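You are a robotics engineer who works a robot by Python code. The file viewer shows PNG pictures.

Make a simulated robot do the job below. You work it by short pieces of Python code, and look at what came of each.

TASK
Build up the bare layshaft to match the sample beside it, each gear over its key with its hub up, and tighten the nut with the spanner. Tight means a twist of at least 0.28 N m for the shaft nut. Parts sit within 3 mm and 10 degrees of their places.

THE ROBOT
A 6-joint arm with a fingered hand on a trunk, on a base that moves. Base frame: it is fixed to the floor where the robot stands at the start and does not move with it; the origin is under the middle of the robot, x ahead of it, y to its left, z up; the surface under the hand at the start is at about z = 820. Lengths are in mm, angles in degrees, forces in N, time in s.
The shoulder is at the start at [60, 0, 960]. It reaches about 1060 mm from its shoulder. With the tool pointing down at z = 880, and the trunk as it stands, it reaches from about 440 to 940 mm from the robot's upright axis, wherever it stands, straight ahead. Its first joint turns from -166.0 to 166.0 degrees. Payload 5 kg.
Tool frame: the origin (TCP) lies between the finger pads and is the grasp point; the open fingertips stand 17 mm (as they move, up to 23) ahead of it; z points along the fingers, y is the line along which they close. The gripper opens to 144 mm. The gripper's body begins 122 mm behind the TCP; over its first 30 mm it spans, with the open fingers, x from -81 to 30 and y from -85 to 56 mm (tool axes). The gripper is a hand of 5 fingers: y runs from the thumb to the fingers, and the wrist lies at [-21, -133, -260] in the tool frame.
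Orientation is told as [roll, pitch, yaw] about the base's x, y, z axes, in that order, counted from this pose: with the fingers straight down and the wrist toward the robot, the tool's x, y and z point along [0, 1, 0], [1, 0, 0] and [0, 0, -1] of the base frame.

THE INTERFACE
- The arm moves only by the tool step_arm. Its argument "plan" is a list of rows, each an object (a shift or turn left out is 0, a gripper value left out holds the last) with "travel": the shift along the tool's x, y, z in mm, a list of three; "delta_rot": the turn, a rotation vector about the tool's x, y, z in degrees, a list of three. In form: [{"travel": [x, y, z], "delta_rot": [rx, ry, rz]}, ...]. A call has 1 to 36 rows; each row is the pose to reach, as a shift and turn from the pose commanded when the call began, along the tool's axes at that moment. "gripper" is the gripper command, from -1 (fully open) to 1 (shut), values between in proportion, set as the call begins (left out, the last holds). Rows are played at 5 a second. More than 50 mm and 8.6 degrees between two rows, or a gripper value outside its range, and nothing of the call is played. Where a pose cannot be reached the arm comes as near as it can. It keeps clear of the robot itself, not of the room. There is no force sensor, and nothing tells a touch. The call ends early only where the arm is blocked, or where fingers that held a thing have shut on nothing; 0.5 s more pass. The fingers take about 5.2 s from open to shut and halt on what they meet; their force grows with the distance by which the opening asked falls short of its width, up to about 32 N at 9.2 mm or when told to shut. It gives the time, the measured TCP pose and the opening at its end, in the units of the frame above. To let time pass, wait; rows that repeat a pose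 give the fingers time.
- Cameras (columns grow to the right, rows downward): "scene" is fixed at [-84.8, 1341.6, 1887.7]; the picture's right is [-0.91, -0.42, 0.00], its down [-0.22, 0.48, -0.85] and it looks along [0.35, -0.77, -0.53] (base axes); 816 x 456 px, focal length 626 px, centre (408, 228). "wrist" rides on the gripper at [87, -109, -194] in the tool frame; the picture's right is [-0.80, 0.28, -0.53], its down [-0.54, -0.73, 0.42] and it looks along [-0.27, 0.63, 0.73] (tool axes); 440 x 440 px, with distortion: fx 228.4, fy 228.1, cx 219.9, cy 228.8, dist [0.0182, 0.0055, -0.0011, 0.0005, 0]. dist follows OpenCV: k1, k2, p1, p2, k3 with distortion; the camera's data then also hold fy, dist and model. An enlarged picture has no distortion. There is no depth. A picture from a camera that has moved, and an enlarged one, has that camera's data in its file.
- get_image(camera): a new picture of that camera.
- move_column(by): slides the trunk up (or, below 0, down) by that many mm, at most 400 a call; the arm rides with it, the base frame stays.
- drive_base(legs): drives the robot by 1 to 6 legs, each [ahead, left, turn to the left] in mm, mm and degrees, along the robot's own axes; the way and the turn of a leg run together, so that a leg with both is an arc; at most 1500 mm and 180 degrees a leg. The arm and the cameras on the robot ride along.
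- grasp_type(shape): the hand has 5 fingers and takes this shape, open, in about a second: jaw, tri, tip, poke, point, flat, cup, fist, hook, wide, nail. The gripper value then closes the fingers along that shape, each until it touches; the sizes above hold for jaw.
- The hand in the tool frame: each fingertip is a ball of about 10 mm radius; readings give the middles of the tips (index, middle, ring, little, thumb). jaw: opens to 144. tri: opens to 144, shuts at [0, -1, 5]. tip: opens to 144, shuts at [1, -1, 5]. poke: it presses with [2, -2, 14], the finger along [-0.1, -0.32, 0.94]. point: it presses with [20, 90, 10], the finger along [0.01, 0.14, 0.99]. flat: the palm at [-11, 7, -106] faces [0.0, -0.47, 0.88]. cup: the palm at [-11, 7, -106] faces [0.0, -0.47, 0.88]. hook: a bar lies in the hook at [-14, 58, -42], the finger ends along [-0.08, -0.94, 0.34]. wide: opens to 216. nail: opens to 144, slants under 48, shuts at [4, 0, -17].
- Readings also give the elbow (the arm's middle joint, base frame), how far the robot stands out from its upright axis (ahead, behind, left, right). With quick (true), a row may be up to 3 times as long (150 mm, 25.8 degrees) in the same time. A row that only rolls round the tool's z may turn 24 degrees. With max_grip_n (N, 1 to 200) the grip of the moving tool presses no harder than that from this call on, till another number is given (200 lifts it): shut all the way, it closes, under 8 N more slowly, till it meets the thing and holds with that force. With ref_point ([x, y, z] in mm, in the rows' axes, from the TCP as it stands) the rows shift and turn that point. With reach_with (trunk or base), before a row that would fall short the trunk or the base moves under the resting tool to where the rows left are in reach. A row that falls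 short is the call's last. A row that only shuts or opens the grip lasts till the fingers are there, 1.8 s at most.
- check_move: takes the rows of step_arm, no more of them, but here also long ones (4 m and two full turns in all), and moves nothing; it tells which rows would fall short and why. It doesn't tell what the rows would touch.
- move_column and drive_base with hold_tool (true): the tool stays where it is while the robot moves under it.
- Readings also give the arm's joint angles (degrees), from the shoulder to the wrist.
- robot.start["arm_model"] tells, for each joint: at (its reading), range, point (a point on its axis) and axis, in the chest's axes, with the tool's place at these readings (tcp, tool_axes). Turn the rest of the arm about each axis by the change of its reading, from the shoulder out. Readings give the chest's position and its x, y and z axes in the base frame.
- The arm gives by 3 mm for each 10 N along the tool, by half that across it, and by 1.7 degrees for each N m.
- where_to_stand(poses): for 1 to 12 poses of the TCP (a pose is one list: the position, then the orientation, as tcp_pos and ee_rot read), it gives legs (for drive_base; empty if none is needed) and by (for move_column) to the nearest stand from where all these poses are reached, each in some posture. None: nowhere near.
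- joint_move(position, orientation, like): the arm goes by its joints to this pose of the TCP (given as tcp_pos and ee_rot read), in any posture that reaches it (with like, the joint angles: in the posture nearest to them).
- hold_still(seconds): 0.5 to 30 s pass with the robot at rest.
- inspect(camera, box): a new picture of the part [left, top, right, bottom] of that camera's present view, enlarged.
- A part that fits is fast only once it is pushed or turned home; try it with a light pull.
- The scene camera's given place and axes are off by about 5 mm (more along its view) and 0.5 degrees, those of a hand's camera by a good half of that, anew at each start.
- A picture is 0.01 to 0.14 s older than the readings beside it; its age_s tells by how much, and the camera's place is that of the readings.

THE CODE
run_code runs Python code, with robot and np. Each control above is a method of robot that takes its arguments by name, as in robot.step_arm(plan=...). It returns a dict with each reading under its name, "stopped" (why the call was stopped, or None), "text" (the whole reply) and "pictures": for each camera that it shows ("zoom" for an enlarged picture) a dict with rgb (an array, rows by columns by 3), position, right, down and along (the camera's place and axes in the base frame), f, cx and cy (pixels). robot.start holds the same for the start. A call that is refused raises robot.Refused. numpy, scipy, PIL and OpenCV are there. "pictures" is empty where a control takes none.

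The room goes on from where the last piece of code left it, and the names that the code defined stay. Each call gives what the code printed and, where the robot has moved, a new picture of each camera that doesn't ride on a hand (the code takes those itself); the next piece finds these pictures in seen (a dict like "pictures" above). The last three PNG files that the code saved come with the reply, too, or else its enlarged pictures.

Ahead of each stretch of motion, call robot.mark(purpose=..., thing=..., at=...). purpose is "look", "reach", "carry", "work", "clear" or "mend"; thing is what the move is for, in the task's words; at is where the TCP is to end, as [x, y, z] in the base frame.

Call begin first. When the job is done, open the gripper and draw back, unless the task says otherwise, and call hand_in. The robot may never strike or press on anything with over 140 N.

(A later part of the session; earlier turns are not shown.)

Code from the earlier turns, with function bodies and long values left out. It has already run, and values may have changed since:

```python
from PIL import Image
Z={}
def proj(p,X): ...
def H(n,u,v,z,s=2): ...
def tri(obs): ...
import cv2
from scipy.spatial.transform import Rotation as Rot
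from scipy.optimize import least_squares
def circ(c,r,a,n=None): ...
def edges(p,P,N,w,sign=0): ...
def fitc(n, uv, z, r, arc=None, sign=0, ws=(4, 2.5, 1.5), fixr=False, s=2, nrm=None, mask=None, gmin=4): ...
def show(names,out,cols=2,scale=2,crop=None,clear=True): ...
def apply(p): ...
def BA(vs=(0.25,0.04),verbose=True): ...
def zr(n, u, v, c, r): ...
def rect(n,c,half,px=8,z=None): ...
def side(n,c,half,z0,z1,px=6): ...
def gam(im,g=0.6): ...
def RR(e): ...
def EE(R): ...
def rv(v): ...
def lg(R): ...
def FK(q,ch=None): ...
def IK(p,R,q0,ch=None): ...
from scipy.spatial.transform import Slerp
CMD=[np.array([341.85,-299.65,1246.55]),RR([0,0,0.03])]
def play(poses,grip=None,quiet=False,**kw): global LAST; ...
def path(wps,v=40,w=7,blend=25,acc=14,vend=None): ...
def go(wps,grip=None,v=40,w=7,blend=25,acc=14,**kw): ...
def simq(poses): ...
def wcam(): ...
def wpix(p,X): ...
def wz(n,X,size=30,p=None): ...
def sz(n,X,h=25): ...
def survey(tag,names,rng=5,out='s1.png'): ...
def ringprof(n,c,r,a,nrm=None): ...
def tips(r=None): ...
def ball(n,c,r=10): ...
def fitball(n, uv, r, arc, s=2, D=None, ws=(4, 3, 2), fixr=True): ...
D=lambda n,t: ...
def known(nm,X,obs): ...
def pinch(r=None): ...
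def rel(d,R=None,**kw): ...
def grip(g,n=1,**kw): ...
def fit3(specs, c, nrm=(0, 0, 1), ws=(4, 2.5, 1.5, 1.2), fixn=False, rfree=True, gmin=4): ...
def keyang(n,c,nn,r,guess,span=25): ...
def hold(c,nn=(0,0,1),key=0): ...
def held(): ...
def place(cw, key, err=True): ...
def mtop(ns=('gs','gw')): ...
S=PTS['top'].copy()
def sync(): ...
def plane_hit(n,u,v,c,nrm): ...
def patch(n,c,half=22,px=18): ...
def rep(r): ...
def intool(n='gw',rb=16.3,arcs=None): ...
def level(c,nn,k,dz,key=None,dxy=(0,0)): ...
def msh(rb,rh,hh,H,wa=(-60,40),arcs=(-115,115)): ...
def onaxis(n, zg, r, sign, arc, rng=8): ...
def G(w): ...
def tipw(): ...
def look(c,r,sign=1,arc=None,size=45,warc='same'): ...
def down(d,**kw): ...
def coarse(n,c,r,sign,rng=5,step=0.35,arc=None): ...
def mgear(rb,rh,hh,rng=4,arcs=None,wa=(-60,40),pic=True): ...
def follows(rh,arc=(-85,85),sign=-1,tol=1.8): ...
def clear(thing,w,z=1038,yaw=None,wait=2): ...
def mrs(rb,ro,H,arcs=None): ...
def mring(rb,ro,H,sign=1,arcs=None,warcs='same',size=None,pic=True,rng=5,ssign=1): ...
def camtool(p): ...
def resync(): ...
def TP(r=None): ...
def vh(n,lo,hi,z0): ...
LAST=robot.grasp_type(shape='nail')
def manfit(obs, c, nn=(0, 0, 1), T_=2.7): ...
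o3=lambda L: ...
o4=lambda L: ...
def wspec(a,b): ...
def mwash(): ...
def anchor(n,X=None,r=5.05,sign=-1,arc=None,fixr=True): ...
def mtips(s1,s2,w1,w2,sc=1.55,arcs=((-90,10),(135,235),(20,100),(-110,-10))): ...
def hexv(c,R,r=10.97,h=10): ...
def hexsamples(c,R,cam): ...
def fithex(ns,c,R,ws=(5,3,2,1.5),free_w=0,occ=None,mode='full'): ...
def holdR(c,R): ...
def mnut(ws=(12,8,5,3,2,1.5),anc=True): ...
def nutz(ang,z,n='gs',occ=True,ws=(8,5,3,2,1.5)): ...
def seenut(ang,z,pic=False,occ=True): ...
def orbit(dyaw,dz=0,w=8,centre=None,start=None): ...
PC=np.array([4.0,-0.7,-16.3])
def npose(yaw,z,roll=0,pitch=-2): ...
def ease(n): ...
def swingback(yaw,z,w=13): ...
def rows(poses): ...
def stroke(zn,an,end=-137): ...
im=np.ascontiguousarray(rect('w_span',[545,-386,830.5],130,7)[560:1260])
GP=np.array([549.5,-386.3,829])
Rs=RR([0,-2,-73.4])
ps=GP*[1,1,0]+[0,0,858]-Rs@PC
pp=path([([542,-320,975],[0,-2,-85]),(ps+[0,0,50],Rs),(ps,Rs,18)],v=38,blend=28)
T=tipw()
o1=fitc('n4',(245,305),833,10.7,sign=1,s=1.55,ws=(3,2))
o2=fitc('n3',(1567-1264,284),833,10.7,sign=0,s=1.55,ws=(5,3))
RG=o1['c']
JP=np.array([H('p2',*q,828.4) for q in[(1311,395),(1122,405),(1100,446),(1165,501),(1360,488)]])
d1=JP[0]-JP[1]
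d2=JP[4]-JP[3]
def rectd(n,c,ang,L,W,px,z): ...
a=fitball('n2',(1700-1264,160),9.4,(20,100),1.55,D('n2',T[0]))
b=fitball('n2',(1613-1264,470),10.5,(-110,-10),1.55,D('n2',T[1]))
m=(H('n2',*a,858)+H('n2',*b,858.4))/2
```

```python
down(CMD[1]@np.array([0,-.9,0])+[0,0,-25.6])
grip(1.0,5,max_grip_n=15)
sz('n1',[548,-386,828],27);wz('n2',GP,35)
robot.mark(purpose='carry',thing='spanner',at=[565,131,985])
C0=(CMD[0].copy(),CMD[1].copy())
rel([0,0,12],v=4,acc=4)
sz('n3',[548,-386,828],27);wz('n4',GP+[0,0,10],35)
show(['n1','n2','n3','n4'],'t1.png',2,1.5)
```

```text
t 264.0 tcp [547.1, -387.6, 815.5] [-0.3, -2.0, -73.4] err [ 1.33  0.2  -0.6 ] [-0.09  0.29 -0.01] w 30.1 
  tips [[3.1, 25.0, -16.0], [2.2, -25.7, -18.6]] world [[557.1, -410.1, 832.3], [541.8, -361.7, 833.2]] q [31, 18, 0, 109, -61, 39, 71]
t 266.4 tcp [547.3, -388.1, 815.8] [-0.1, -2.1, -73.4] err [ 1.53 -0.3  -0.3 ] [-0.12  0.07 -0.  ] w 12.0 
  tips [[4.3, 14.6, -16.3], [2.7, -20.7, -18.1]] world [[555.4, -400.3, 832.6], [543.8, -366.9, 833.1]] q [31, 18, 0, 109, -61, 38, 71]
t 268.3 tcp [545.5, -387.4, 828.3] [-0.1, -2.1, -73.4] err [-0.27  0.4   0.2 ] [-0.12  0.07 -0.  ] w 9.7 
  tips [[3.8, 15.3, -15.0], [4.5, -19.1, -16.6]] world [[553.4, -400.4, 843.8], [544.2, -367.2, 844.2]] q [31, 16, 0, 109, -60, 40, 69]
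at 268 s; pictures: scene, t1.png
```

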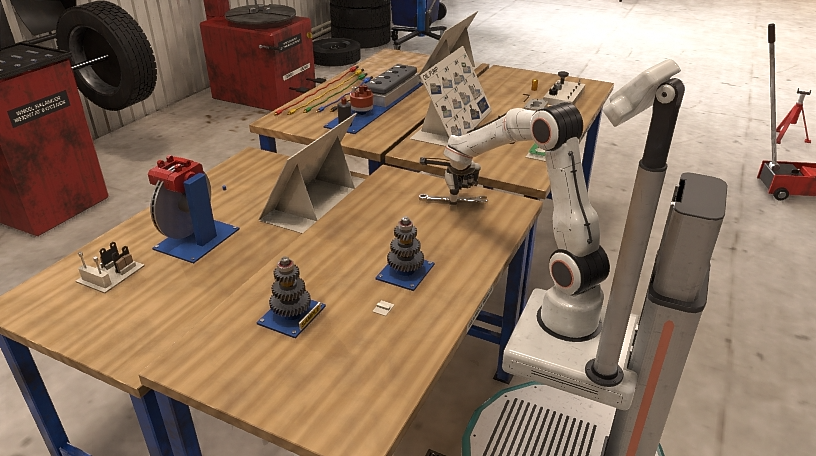

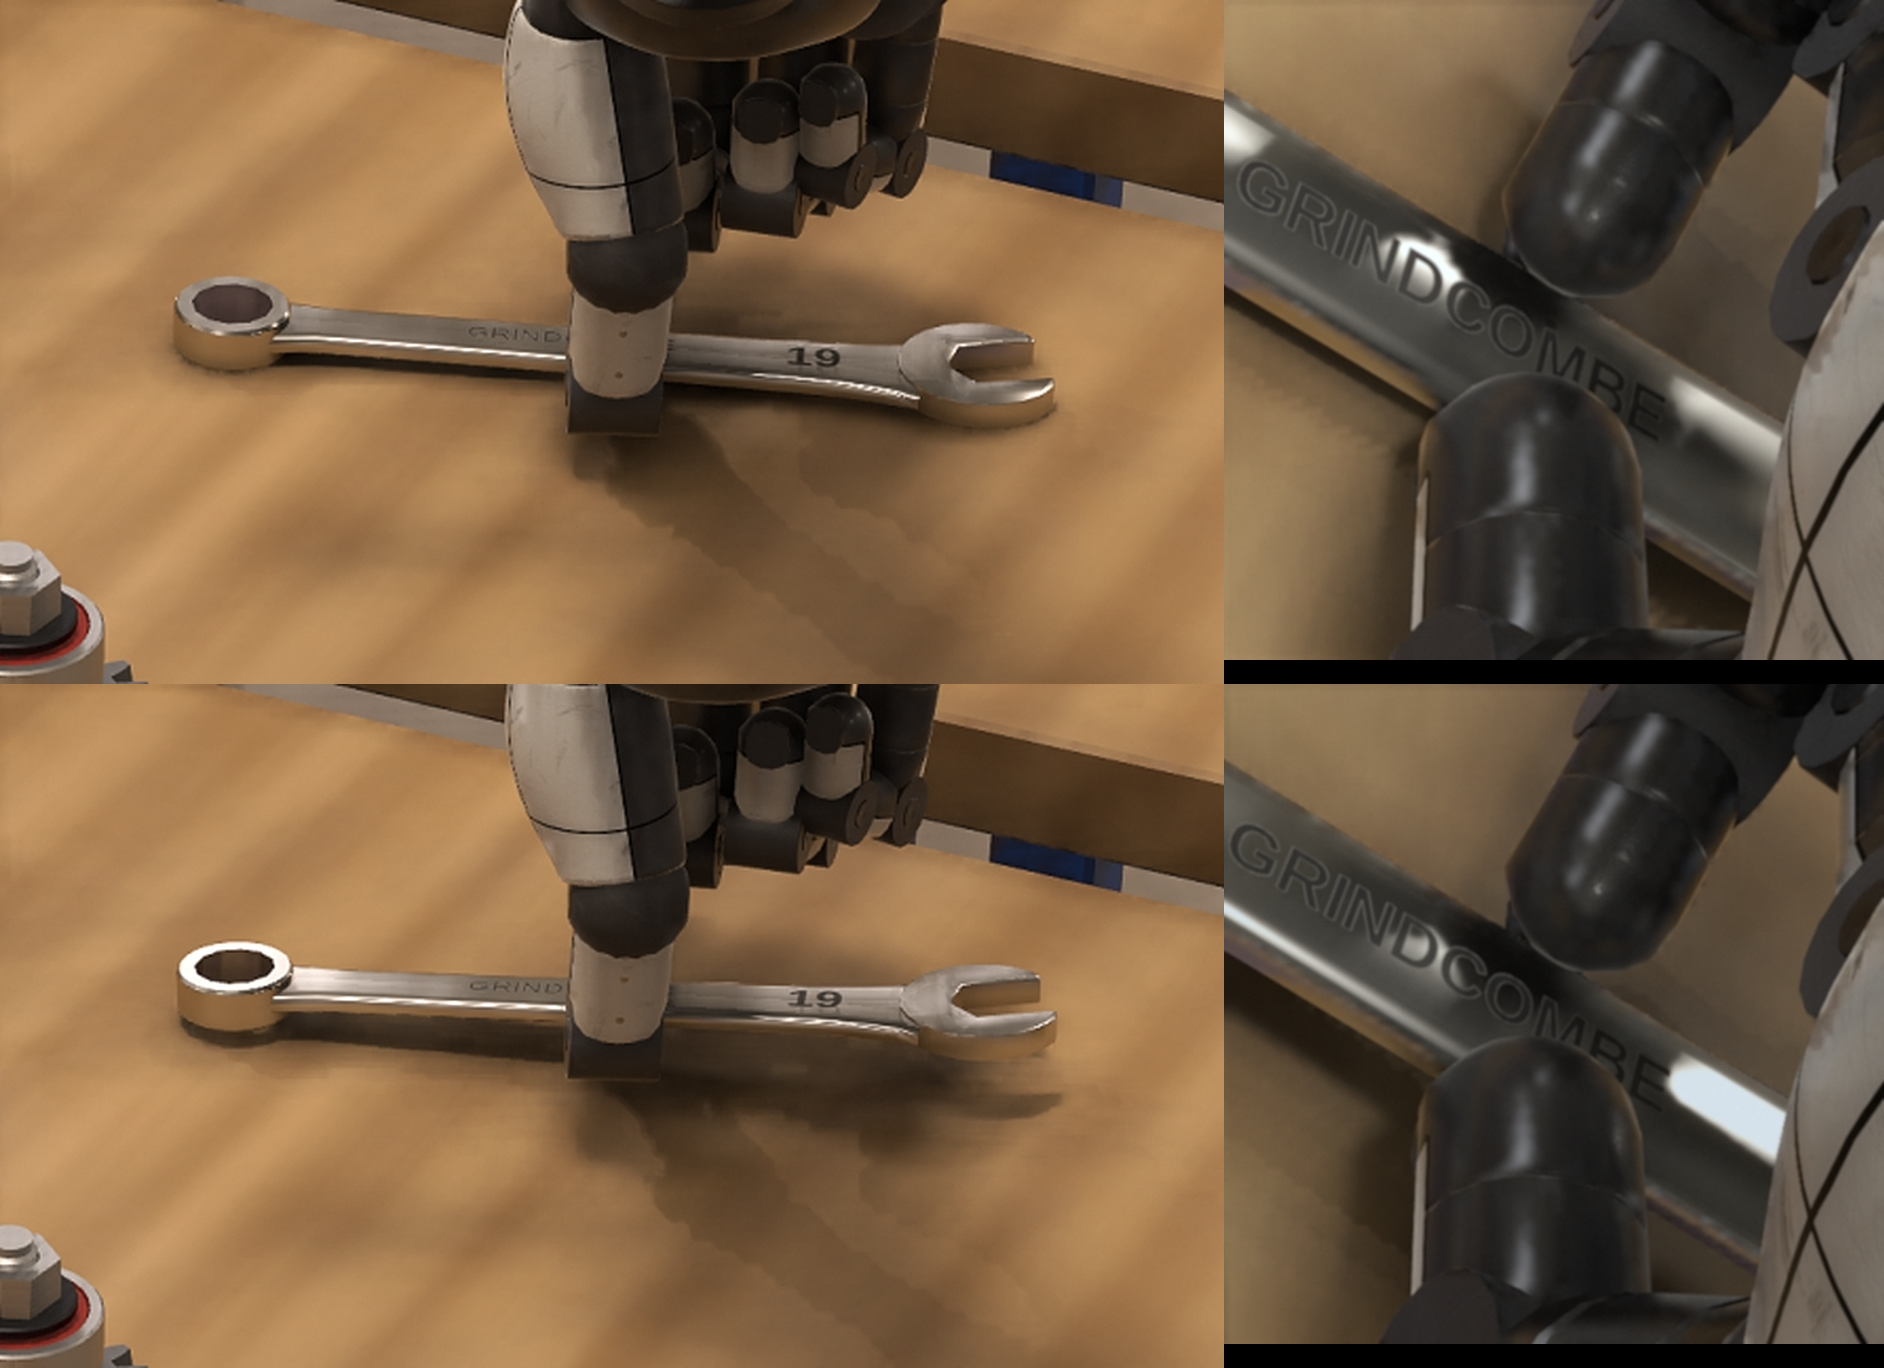

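```python
eu=np.array([np.cos(np.radians(16.6)),np.sin(np.radians(16.6)),0]);ev=np.array([-eu[1],eu[0],0])
JD=np.array([np.cos(np.radians(212)),np.sin(np.radians(212)),0]);JN=np.array([-JD[1],JD[0],0])
JP=np.array([H('p2',*q,828.0) for q in[(1311,397),(1124,408),(1102,446),(1165,501),(1360,488)]])
JC=(JP[1]+JP[3])/2;JC=JC+JD*((JP[2]-JC)@JD+11.3);print('jaw centre',JC,(JP-JC)@np.stack([JD,JN],1))
OUT1=np.array([H('p2',*q,828.0) for q in[(1300,386),(1250,363),(1190,352),(1130,351),(1070,360),(1020,380)]])
OUT2=np.array([H('p2',*q,828.0) for q in[(1040,520),(1090,540),(1140,550),(1190,553),(1250,549),(1300,537),(1340,520)]])
OUT3=np.array([H('p2',*q,820.4) for q in[(1040,579),(1090,598),(1140,608),(1190,611),(1250,607),(1300,595),(1340,578)]])
def poly(P,n=6): return np.vstack([P[i]+(P[i+1]-P[i])*np.linspace(.15,.85,n)[:,None] for i in range(len(P)-1)]),np.vstack([np.tile(P[i+1]-P[i],(n,1)) for i in range(len(P)-1)])
a_=np.radians(np.arange(0,360,6.));RC=(circ(RG,10.67,a_),circ([0,0,0],1,a_+np.pi/2))
HE=np.array([GP*[1,1,0]+u*eu+v*ev+[0,0,828.6+.011*u] for u,v in[(14,-8.6),(32,-8.2),(50,-7.95),(70,-8.0)]])
HE2=np.array([GP*[1,1,0]+u*eu+v*ev+[0,0,828.6+.011*u] for u,v in[(-30,-9.9),(-14,-9.3)]])
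cat=lambda L:(np.vstack([l[0] for l in L]),np.vstack([l[1] for l in L]))
MJ=cat([poly(JP,10),poly(OUT1,4),poly(OUT2,4),poly(OUT3,4)]);MH=cat([poly(HE,12),poly(HE2,10)])
def fitspan(sets,t,R,ws=(14,9,5,3,2),wp=.8):
    x=np.zeros(9)
    def mod(y,n,M,d=0):
        X=(M[0]+d*M[1]-GP)@(rv(y[3:6])@R).T+t+y[:3]+(y[6:] if Z[n]['cam']=='wrist' else 0);return proj(Z[n],X)
    for w in ws:
        dat=[]
        for n,M in sets:
            P=mod(x,n,M);T_=mod(x,n,M,1e-3)-P;N=np.stack([T_[:,1],-T_[:,0]],1);N/=np.linalg.norm(N,axis=1)[:,None];E,g=edges(Z[n],P,N,w,0);dat.append((E,N,g>4))
        f=lambda y:np.concatenate([((mod(y,n,M)-E)*N).sum(1)[ok] for (n,M),(E,N,ok) in zip(sets,dat)]+[np.tile(y[6:]*.1/wp,60)])
        x=least_squares(f,x,loss='cauchy',f_scale=.25*w).x
    inl=[]
    for (n,M),(E,N,ok) in zip(sets,dat):
        P=mod(x,n,M);Z[n].setdefault('draw',[]).append((P,None));inl.append(round(float((ok&(abs(((P-E)*N).sum(1))<1.2)).mean()),2))
    t2=t+x[:3];R2=rv(x[3:6])@R;j=R2@JD
    print('grip pt',t2,'jaw',R2@(JC-GP)+t2,'jawdir',round(np.degrees(np.arctan2(j[1],j[0]))%360,1),'rise to ring',round(np.degrees(np.arcsin((R2@eu)[2])),1),'roll',round(np.degrees(np.arcsin((R2@ev)[2])),1),'inl',inl,'ws',x[6:]);return t2,R2
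SPN={}
def holds(t,R): SPN.update(t=CMD[1].T@(t-CMD[0]),R=CMD[1].T@R)
def spn(): return CMD[0]+CMD[1]@SPN['t'],CMD[1]@SPN['R']
def mspan(ws=(14,9,5,3,2),jaw=True):
    t,R=spn();W=lambda X:R@(X-GP)+t
    sz('sj',W(JC),16);sz('sr',W(RG),16);wz('wr',W(RG),36);wz('wh',W(GP+20*eu),55)
    t,R=fitspan([('sj',MJ)]*jaw+[('sr',RC),('wr',RC),('wh',MH)],t,R,ws);show(['sj','wh','sr','wr'],'t1.png',2,1.3);return t,R
R_=rv(-ev*-2.2)@rv(eu*5);holds(GP+[-.5,0,9.5],R_);print((R_@eu)[2],(R_@ev)[2])
t,R=mspan();holds(t,R);s0=dict(SPN)
rel([0,4,18],v=8,acc=5)
t,R=mspan();holds(t,R);print(SPN['t']-s0['t'],lg(SPN['R']@s0['R'].T))
```

```text
jaw centre [ 452.31 -421.14  828.  ] [[ 13.31   9.95]
 [ -7.19   9.98]
 [-11.3    2.27]
 [ -7.16  -9.98]
 [ 14.11  -9.71]]
-0.03838780908751995 0.08709150167995876
grip pt [ 549.29 -382.92  839.82] jaw [ 450.84 -413.46  845.8 ] jawdir 209.5 rise to ring -4.1 roll 3.3 inl [0.74, 1.0, 0.23, 0.65] ws [-3.01 -0.86  0.43]
t 269.4 tcp [546.3, -382.6, 846.0] [-0.1, -2.1, -73.4] err [ 0.53  1.2  -0.1 ] [-0.12  0.07 -0.  ] w 9.7 
  tips [[3.8, 15.3, -15.0], [4.5, -19.1, -16.6]] world [[554.2, -395.6, 861.5], [545.0, -362.4, 861.9]] q [31, 15, 0, 108, -58, 42, 66]
grip pt [ 550.22 -380.36  856.41] jaw [ 451.76 -410.85  862.38] jawdir 209.5 rise to ring -4.1 roll 3.2 inl [0.68, 1.0, 0.85, 0.7] ws [ 0.32 -0.01 -0.6 ]
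[0.49 1.59 1.47] [-0.05  0.    0.02]
at 269 s; pictures: scene, t1.png
```

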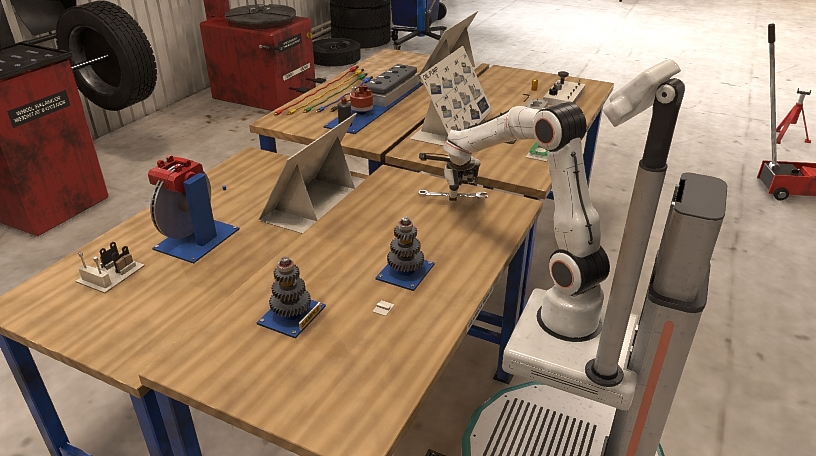

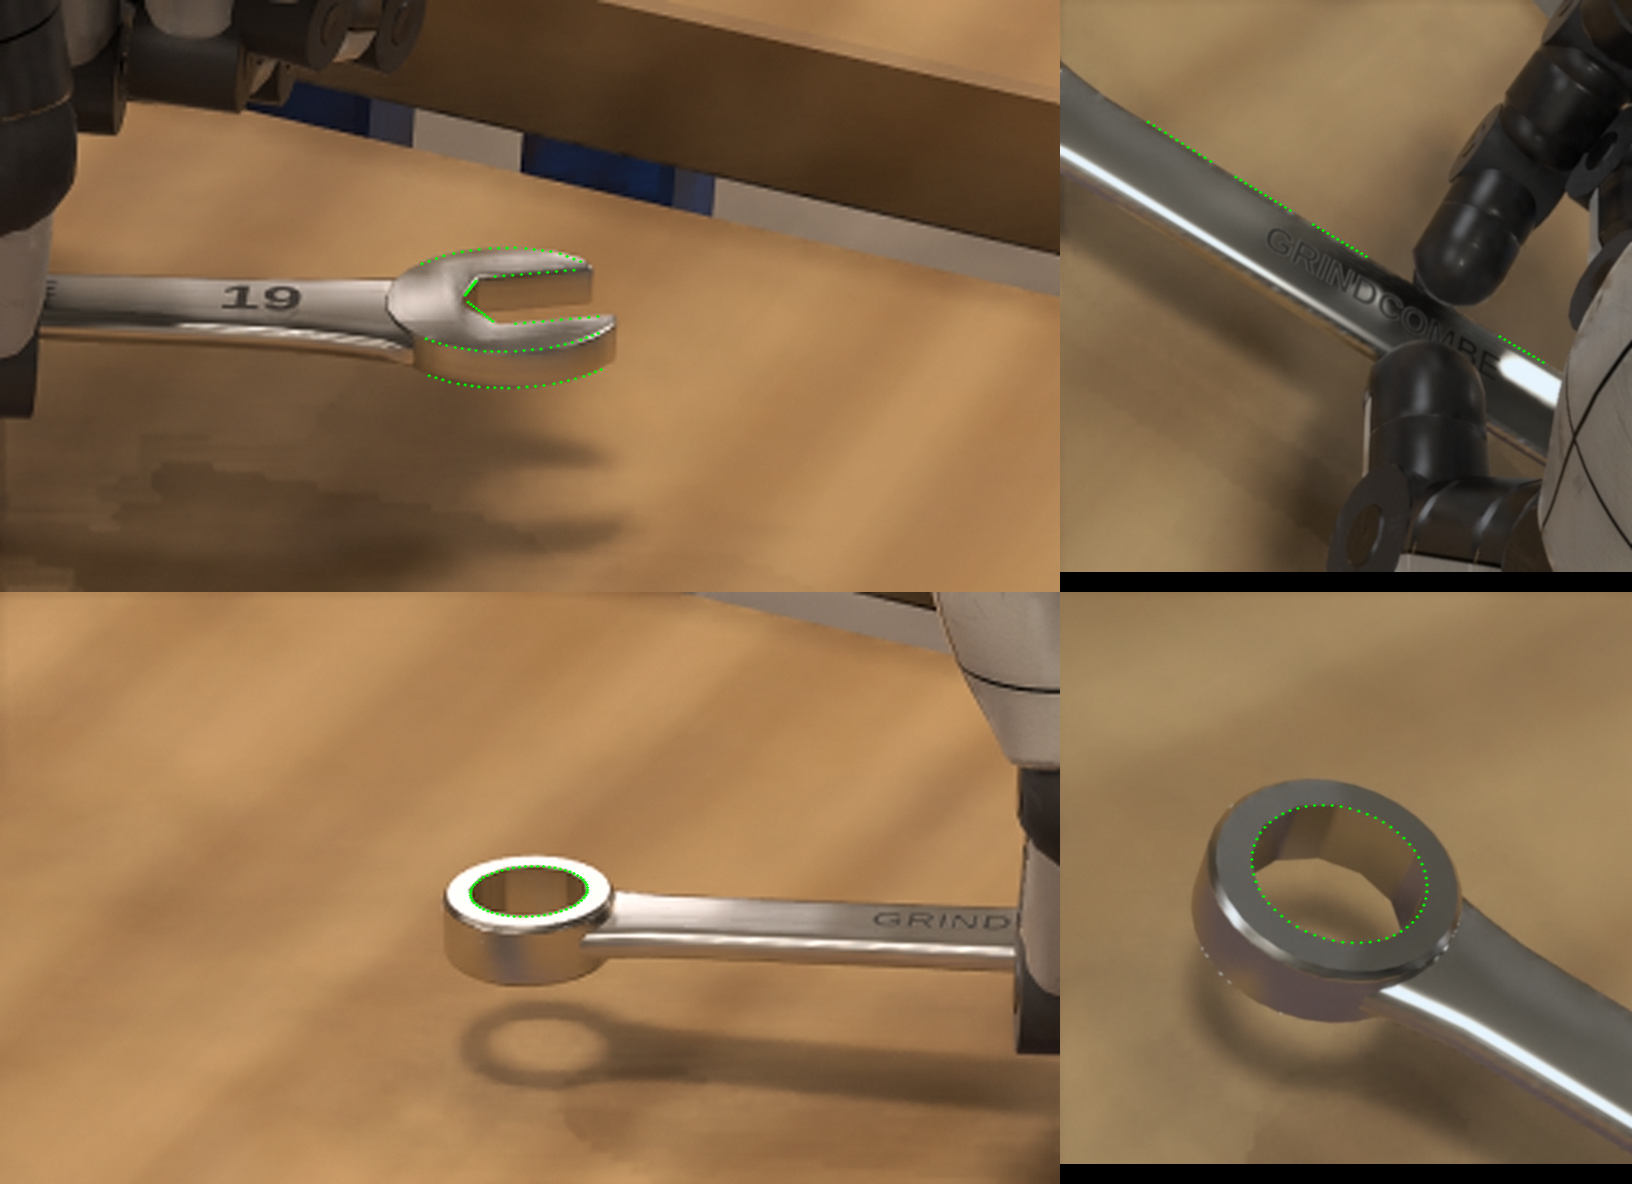

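```python
RL=rv(ev*0.6);print((RL@eu)[2])
def span_pose(jd,back,ztop,lat=0):
    Rw=rv([0,0,jd-212])@RL;d=Rw@JD;j=np.array([S[0],S[1],ztop])-back*d*[1,1,0]+lat*(Rw@JN)*[1,1,0]
    t=j-Rw@(JC-GP);R=Rw@SPN['R'].T;return t-R@SPN['t'],R
JA=259.1
p1,R1=span_pose(JA,42,1036);p2,R2=span_pose(JA,42,1000.5);print(p2,EE(R2))
sl=Slerp([0,1],Rot.from_matrix([CMD[1],R1]))
pp=path([([570,-130,p1[2]+6],sl(.45).as_matrix()),(p1,R1),(p2,R2,10)],v=22,blend=22,acc=5);simq(pp)
J=np.array([p+R@(SPN['t']+SPN['R']@(JC-GP)) for p,R in pp]);print(J[np.linalg.norm((J-S)[:,:2],axis=1)<110][::2])
play(pp)
t,R=mspan()
```

```text
-0.01047178411624579
[574.07 170.11 989.97] [  3.32  -5.38 -23.9 ]
rows 36 end q [-29.  -6.   0. 113. -57.  59.  59.] margin 34 max step 2.7
[[ 510.51  -61.3  1040.18]
 [ 516.55  -21.5  1038.94]
 [ 522.85   18.7  1037.74]
 [ 528.63   54.57 1036.72]
 [ 532.69   75.83 1032.29]
 [ 532.89   80.4  1016.83]
 [ 532.89   80.51 1003.01]]
t 277.5 tcp [573.6, 170.9, 989.9] [3.6, -5.5, -23.9] err [-0.47  0.79 -0.07] [ 0.21 -0.23  0.03] w 9.5 
  tips [[5.1, 15.2, -14.7], [4.5, -19.1, -16.6]] world [[587.8, 169.2, 1006.3], [556.1, 182.4, 1004.8]] q [-30, -6, 0, 113, -58, 59, 60]
grip pt [575.55 176.15 998.62] jaw [536.23  80.68 998.51] jawdir 259.9 rise to ring -0.5 roll 0.3 inl [0.54, 0.38, 0.27, 0.0] ws [-1.98 -0.2  -0.95]
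at 278 s; pictures: scene, t1.png
```

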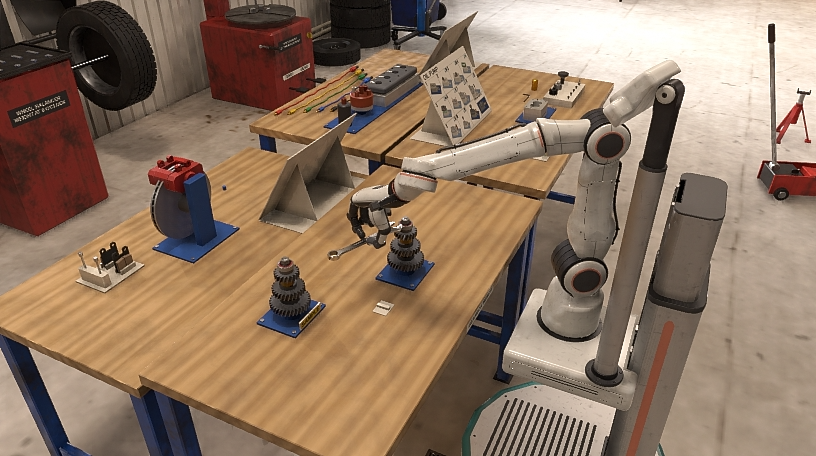

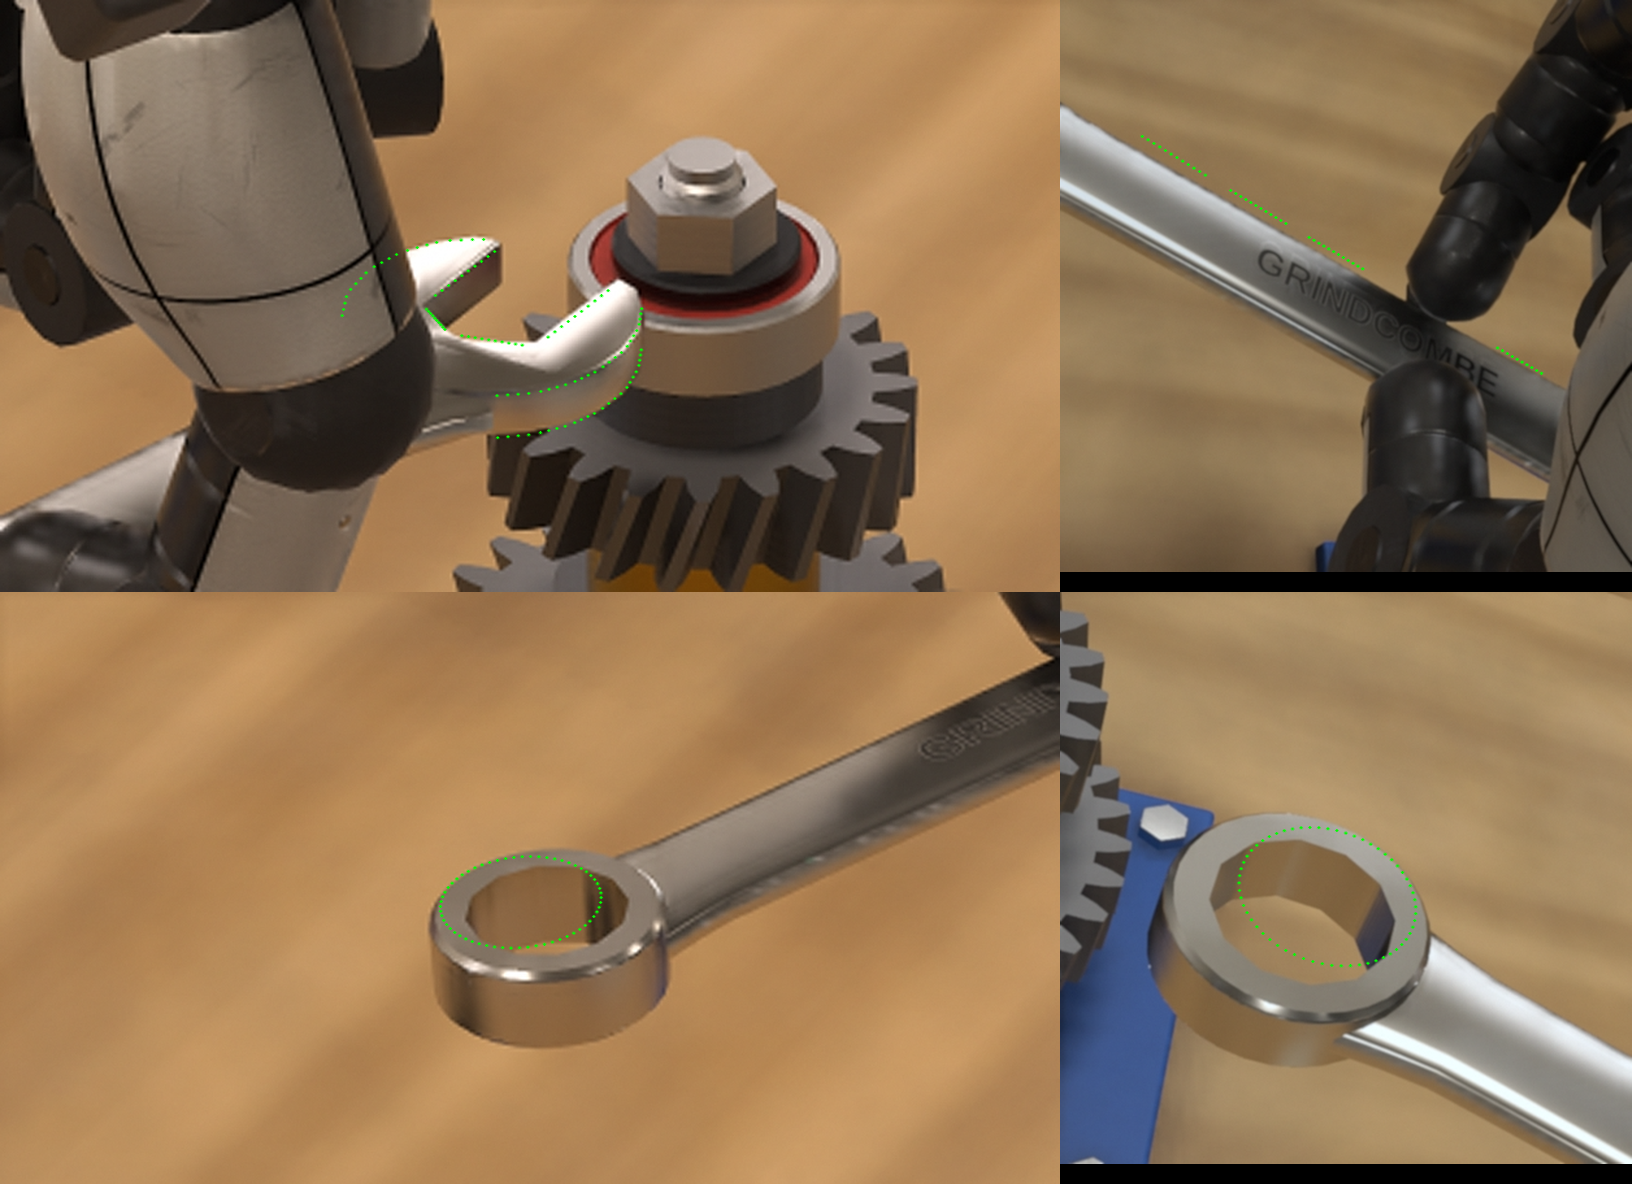

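```python
t,R=spn();W=lambda X:R@(X-GP)+t
print(t,W(JC),W(RG))
for n in ['sj','sr','wr','wh']: Z[n]['draw']=[]
sz('sall',W(GP-20*eu),45)
show(['sj','wh','sr','wr'],'t1.png',2,1.3)
show(['sall'],'t2.png',1,2)
print({n:Z[n]['rgb'].shape for n in ['sj','sr','wr','wh','sall']})
```

```text
[ 573.53  175.43 1000.42] [ 532.89   80.51 1000.5 ] [ 617.17  265.22 1003.38]
{'sj': (456, 816, 3), 'sr': (456, 816, 3), 'wr': (440, 440, 3), 'wh': (440, 440, 3), 'sall': (456, 816, 3)}
at 278 s; pictures: t1.png, t2.png
```

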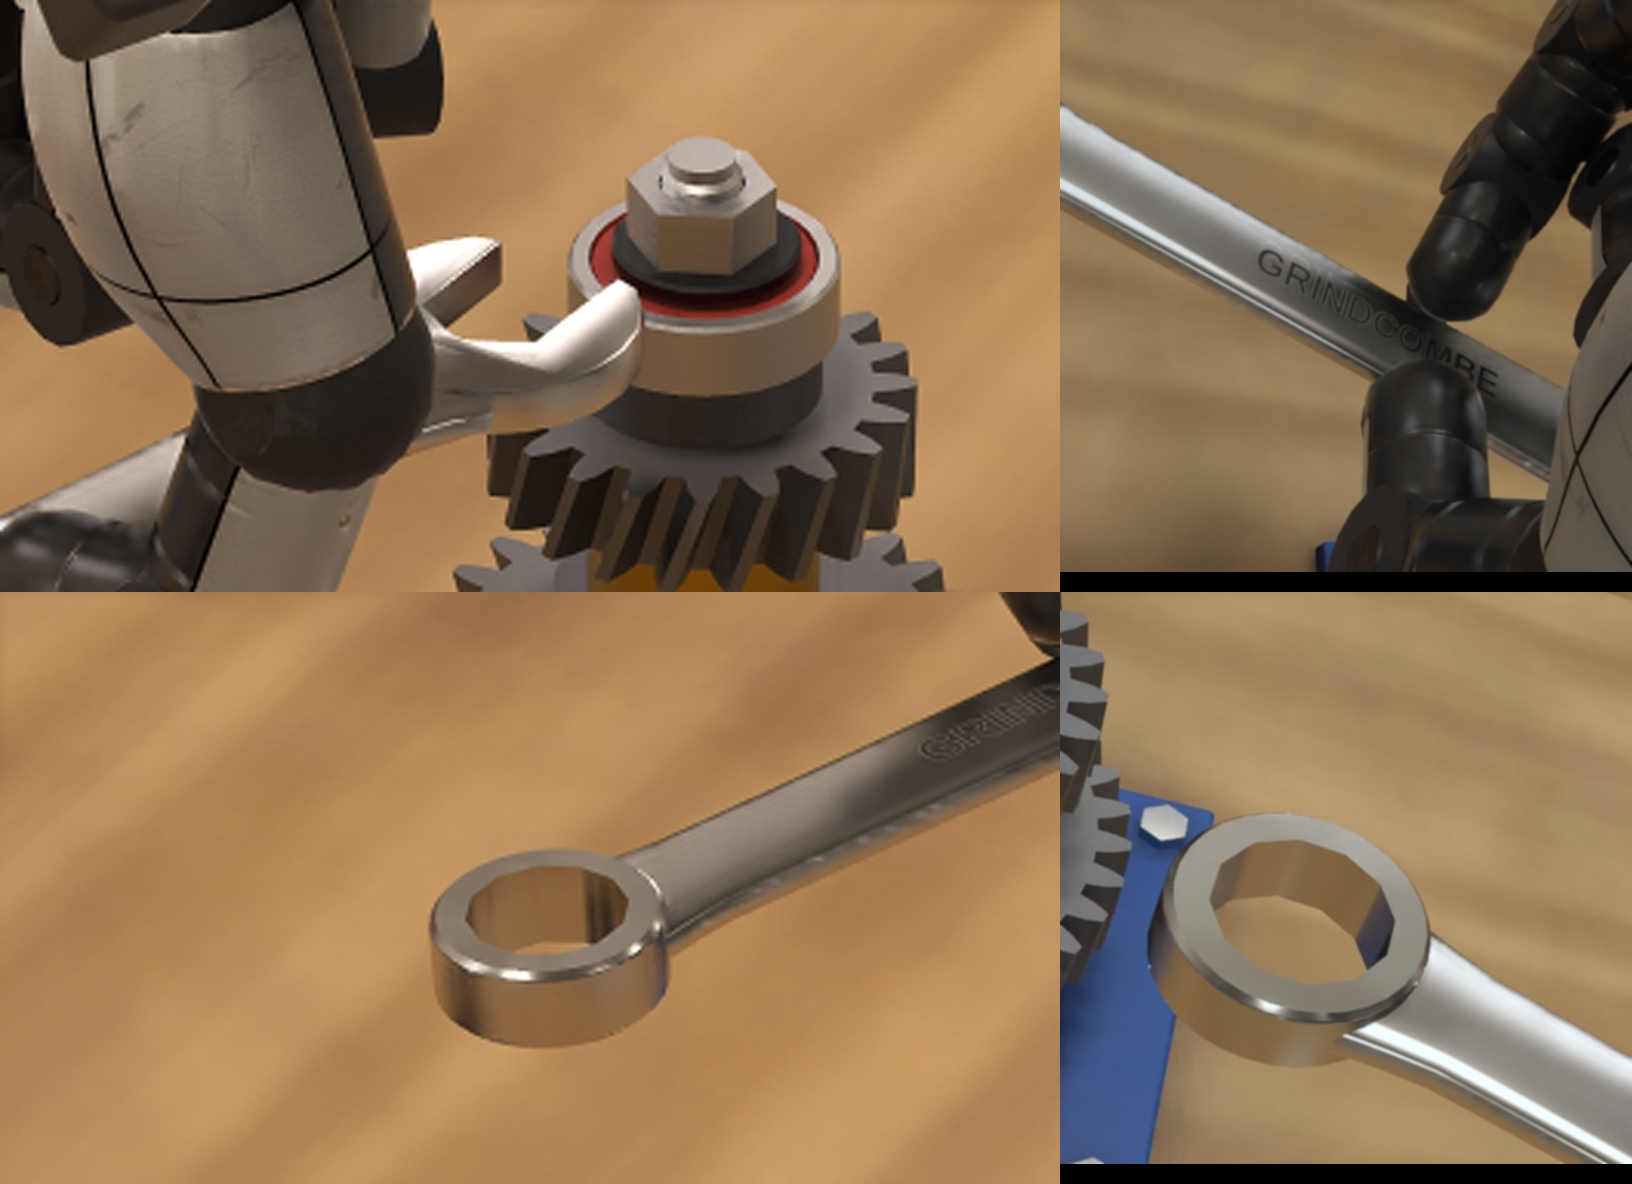

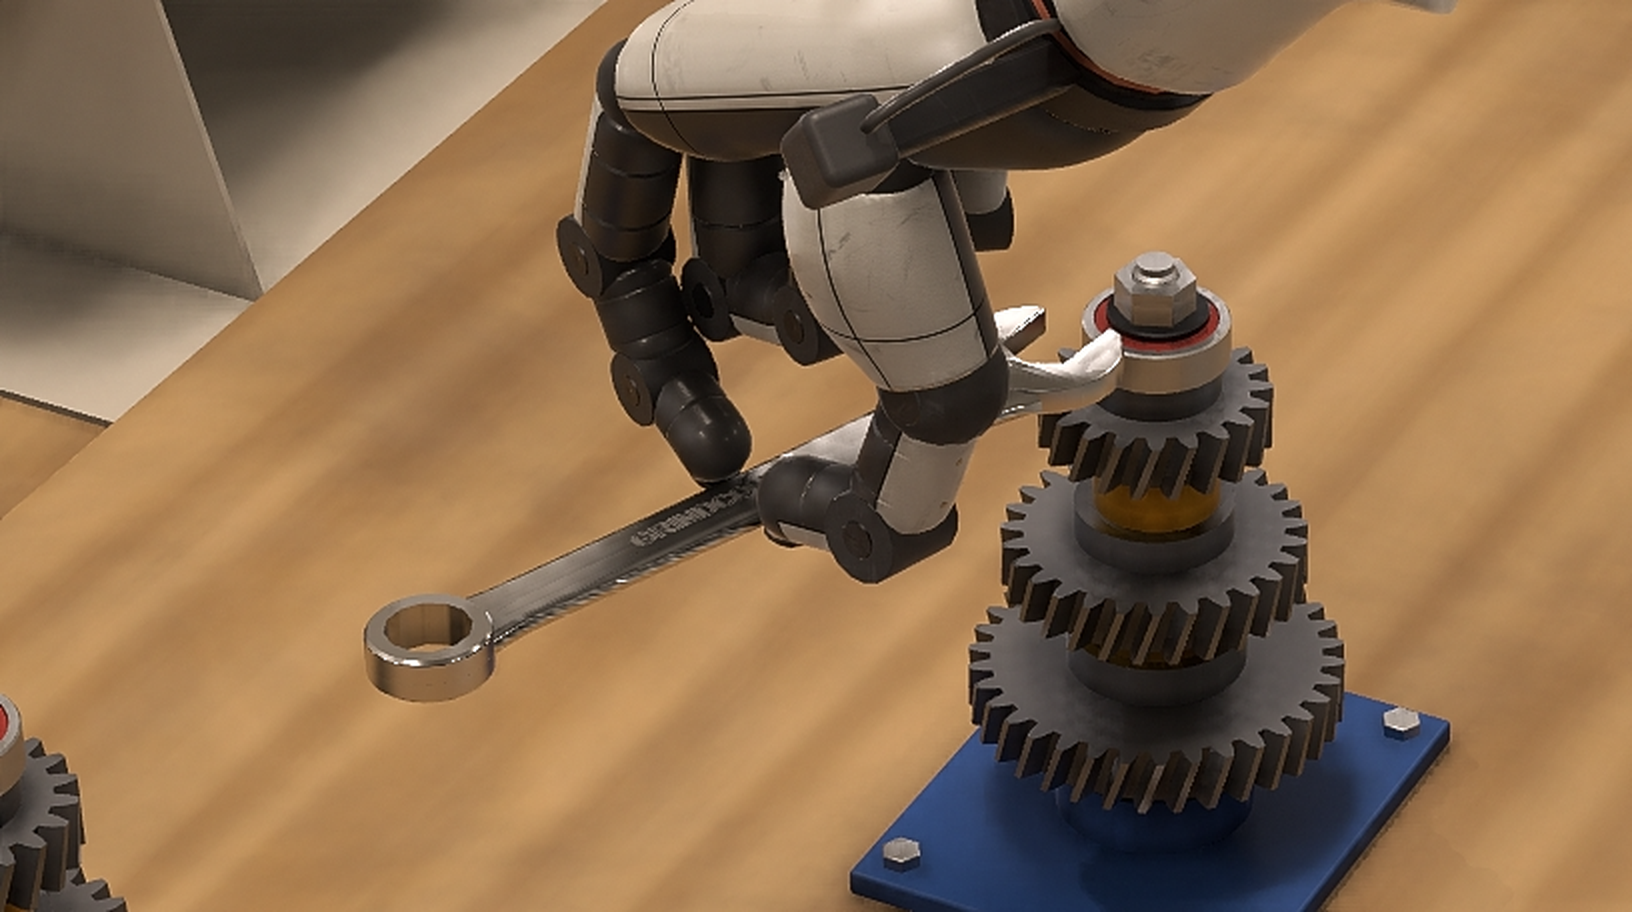

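```python
k=2/1.3
Xr,e=tri([('sr',547*k,(912-592)*k),('wr',(1302-1060)*k,(912-592)*k)]);print(Xr,e)
print(MJ[0].shape,RC[0].shape,MH[0].shape)
print(np.linalg.norm(RC[0][0]-RG))
t,R=spn()
for n,M in [('sj',MJ),('sr',RC),('wr',RC),('wh',MH)]:
    Z[n]['draw']=[(proj(Z[n],(M[0]-GP)@R.T+t),None)]
show(['sj','wh','sr','wr'],'t1.png',2,1.3)
print(LAST['tcp_pos'],LAST['ee_rot'],EE(CMD[1]))
```

```text
[ 611.26  269.75 1003.56] [0.7, 0.7]
(108, 3) (60, 3) (46, 3)
10.669999999999959
[573.6, 170.9, 989.9] [3.6, -5.5, -23.9] [  3.32  -5.38 -23.9 ]
at 278 s; pictures: t1.png
```

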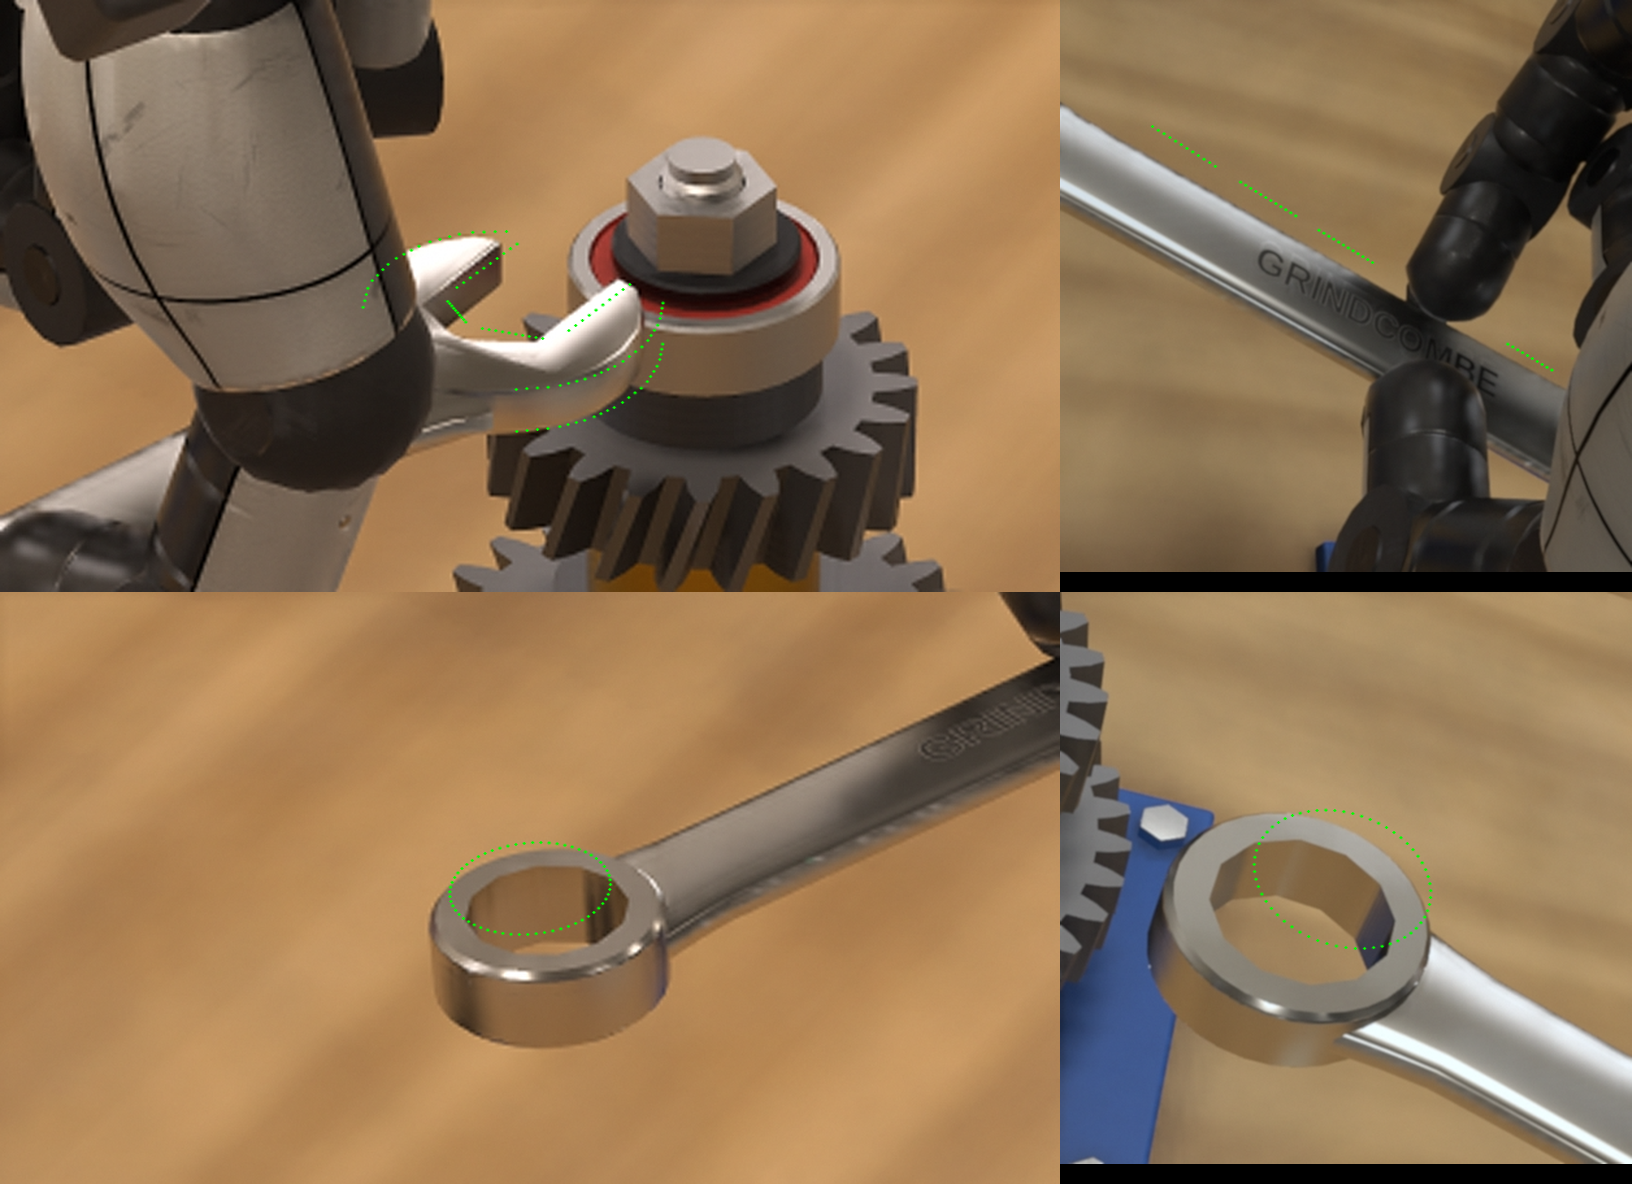

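```python
t,R=spn()
for n in ['sj','sr','wr','wh']: Z[n]['draw']=[]
R1=rv([0,0,2.8])@R
t1=Xr-R1@(RG-GP)
print(t1,R1@(JC-GP)+t1)
t2,R2=fitspan([('sj',MJ),('sr',RC),('wr',RC),('wh',MH)],t1,R1,(9,6,4,3,2))
show(['sj','wh','sr','wr'],'t1.png',2,1.3)
```

```text
[ 572.06  177.94 1000.61] [ 536.1    81.15 1000.69]
grip pt [572.51 177.58 999.83] jaw [536.22  80.92 998.76] jawdir 261.7 rise to ring -0.0 roll 0.9 inl [0.61, 0.98, 0.9, 0.72] ws [-0.75  0.14 -1.04]
at 278 s; pictures: t1.png
```

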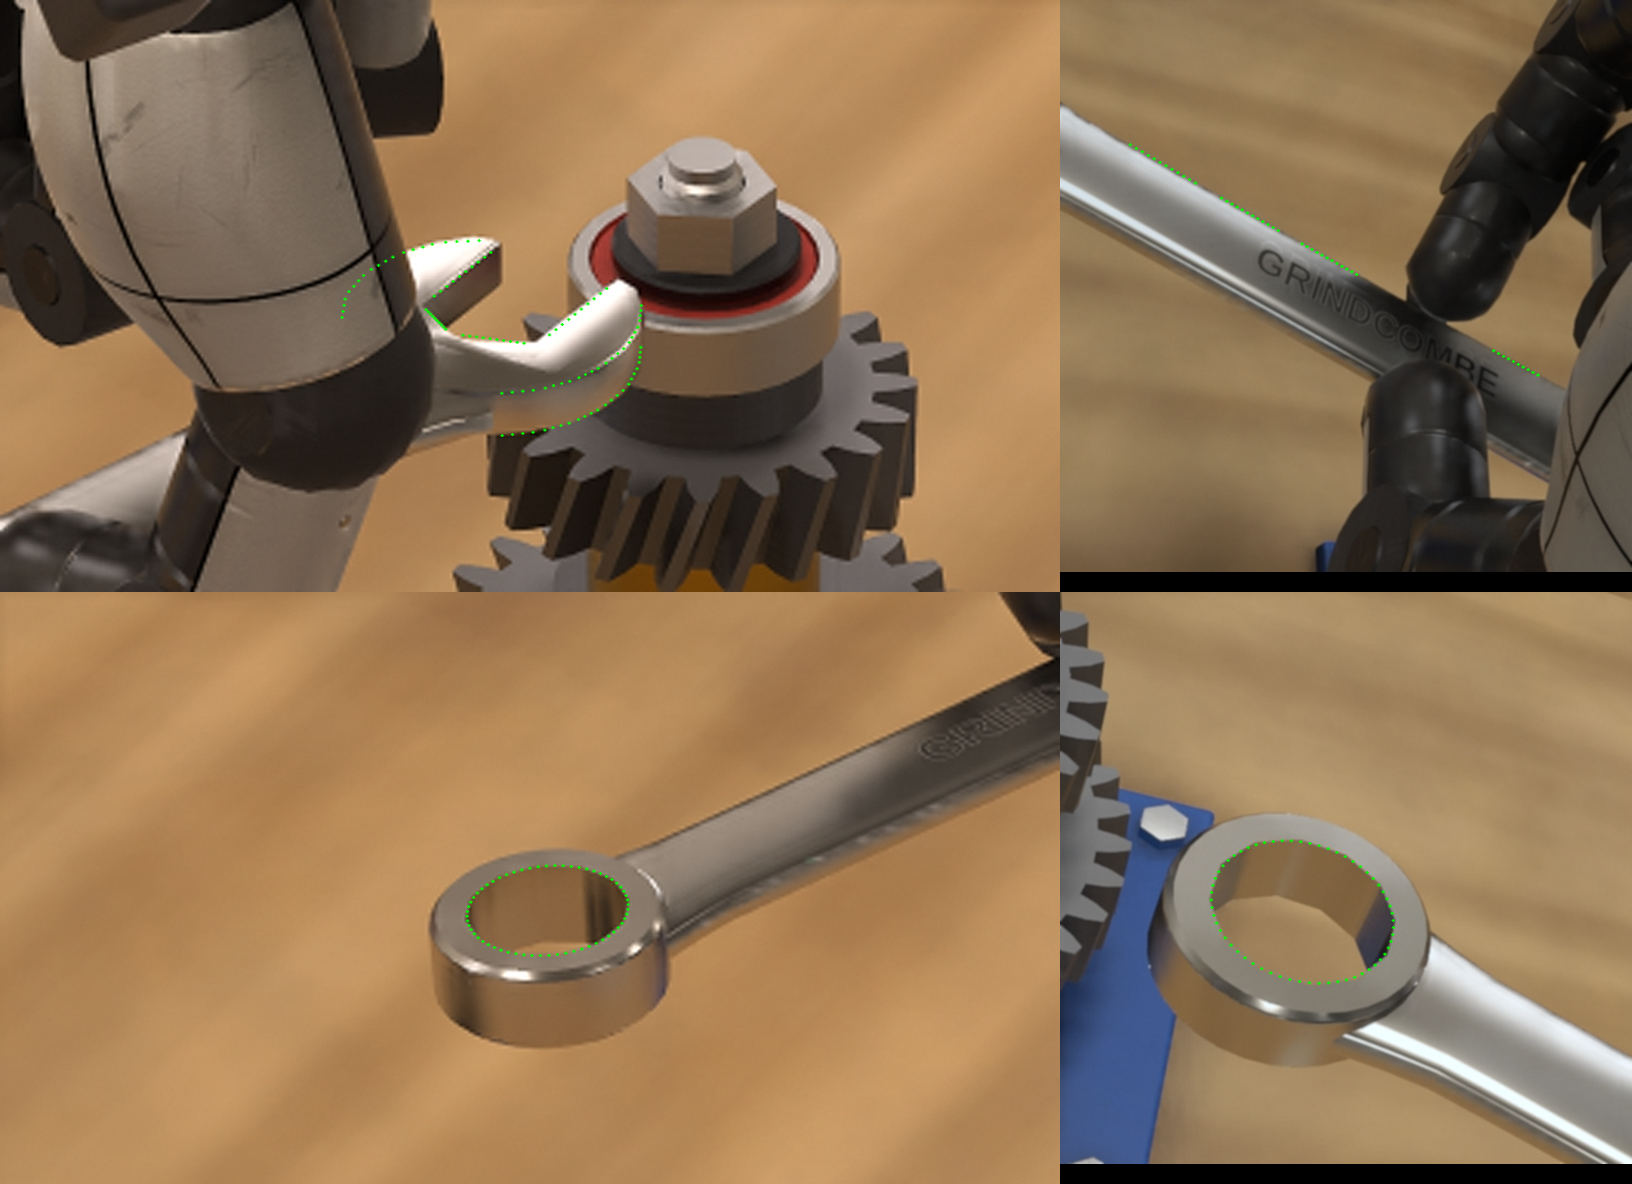

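```python
holds(t2,R2)
p,R=span_pose(JA,23,998.4);print(p,EE(R))
pe,_=span_pose(JA,0,998.4)
robot.mark(purpose='carry',thing='spanner',at=[float(v) for v in pe])
go([(p,R)],v=8,w=1.5,acc=3)
t3,R3=mspan((9,6,4,3,2))
print('want',S[:2]-23*np.array([np.cos(np.radians(JA)),np.sin(np.radians(JA))]))
```

```text
[571.26 149.08 988.6 ] [  2.73  -6.32 -26.45]
t 279.0 tcp [569.5, 149.2, 989.1] [2.8, -6.3, -26.3] err [-1.76  0.12  0.5 ] [ 0.07 -0.01  0.15] w 9.5 
  tips [[5.1, 15.2, -14.7], [4.5, -19.1, -16.6]] world [[583.5, 147.2, 1005.6], [552.5, 161.7, 1003.7]] q [-28, -7, 0, 114, -60, 60, 61]
grip pt [570.96 155.37 998.12] jaw [530.2   60.51 998.37] jawdir 259.0 rise to ring -0.7 roll -0.1 inl [0.66, 0.98, 0.9, 0.63] ws [0.76 0.05 0.57]
want [529.3   61.86]
at 279 s; pictures: scene, t1.png
```

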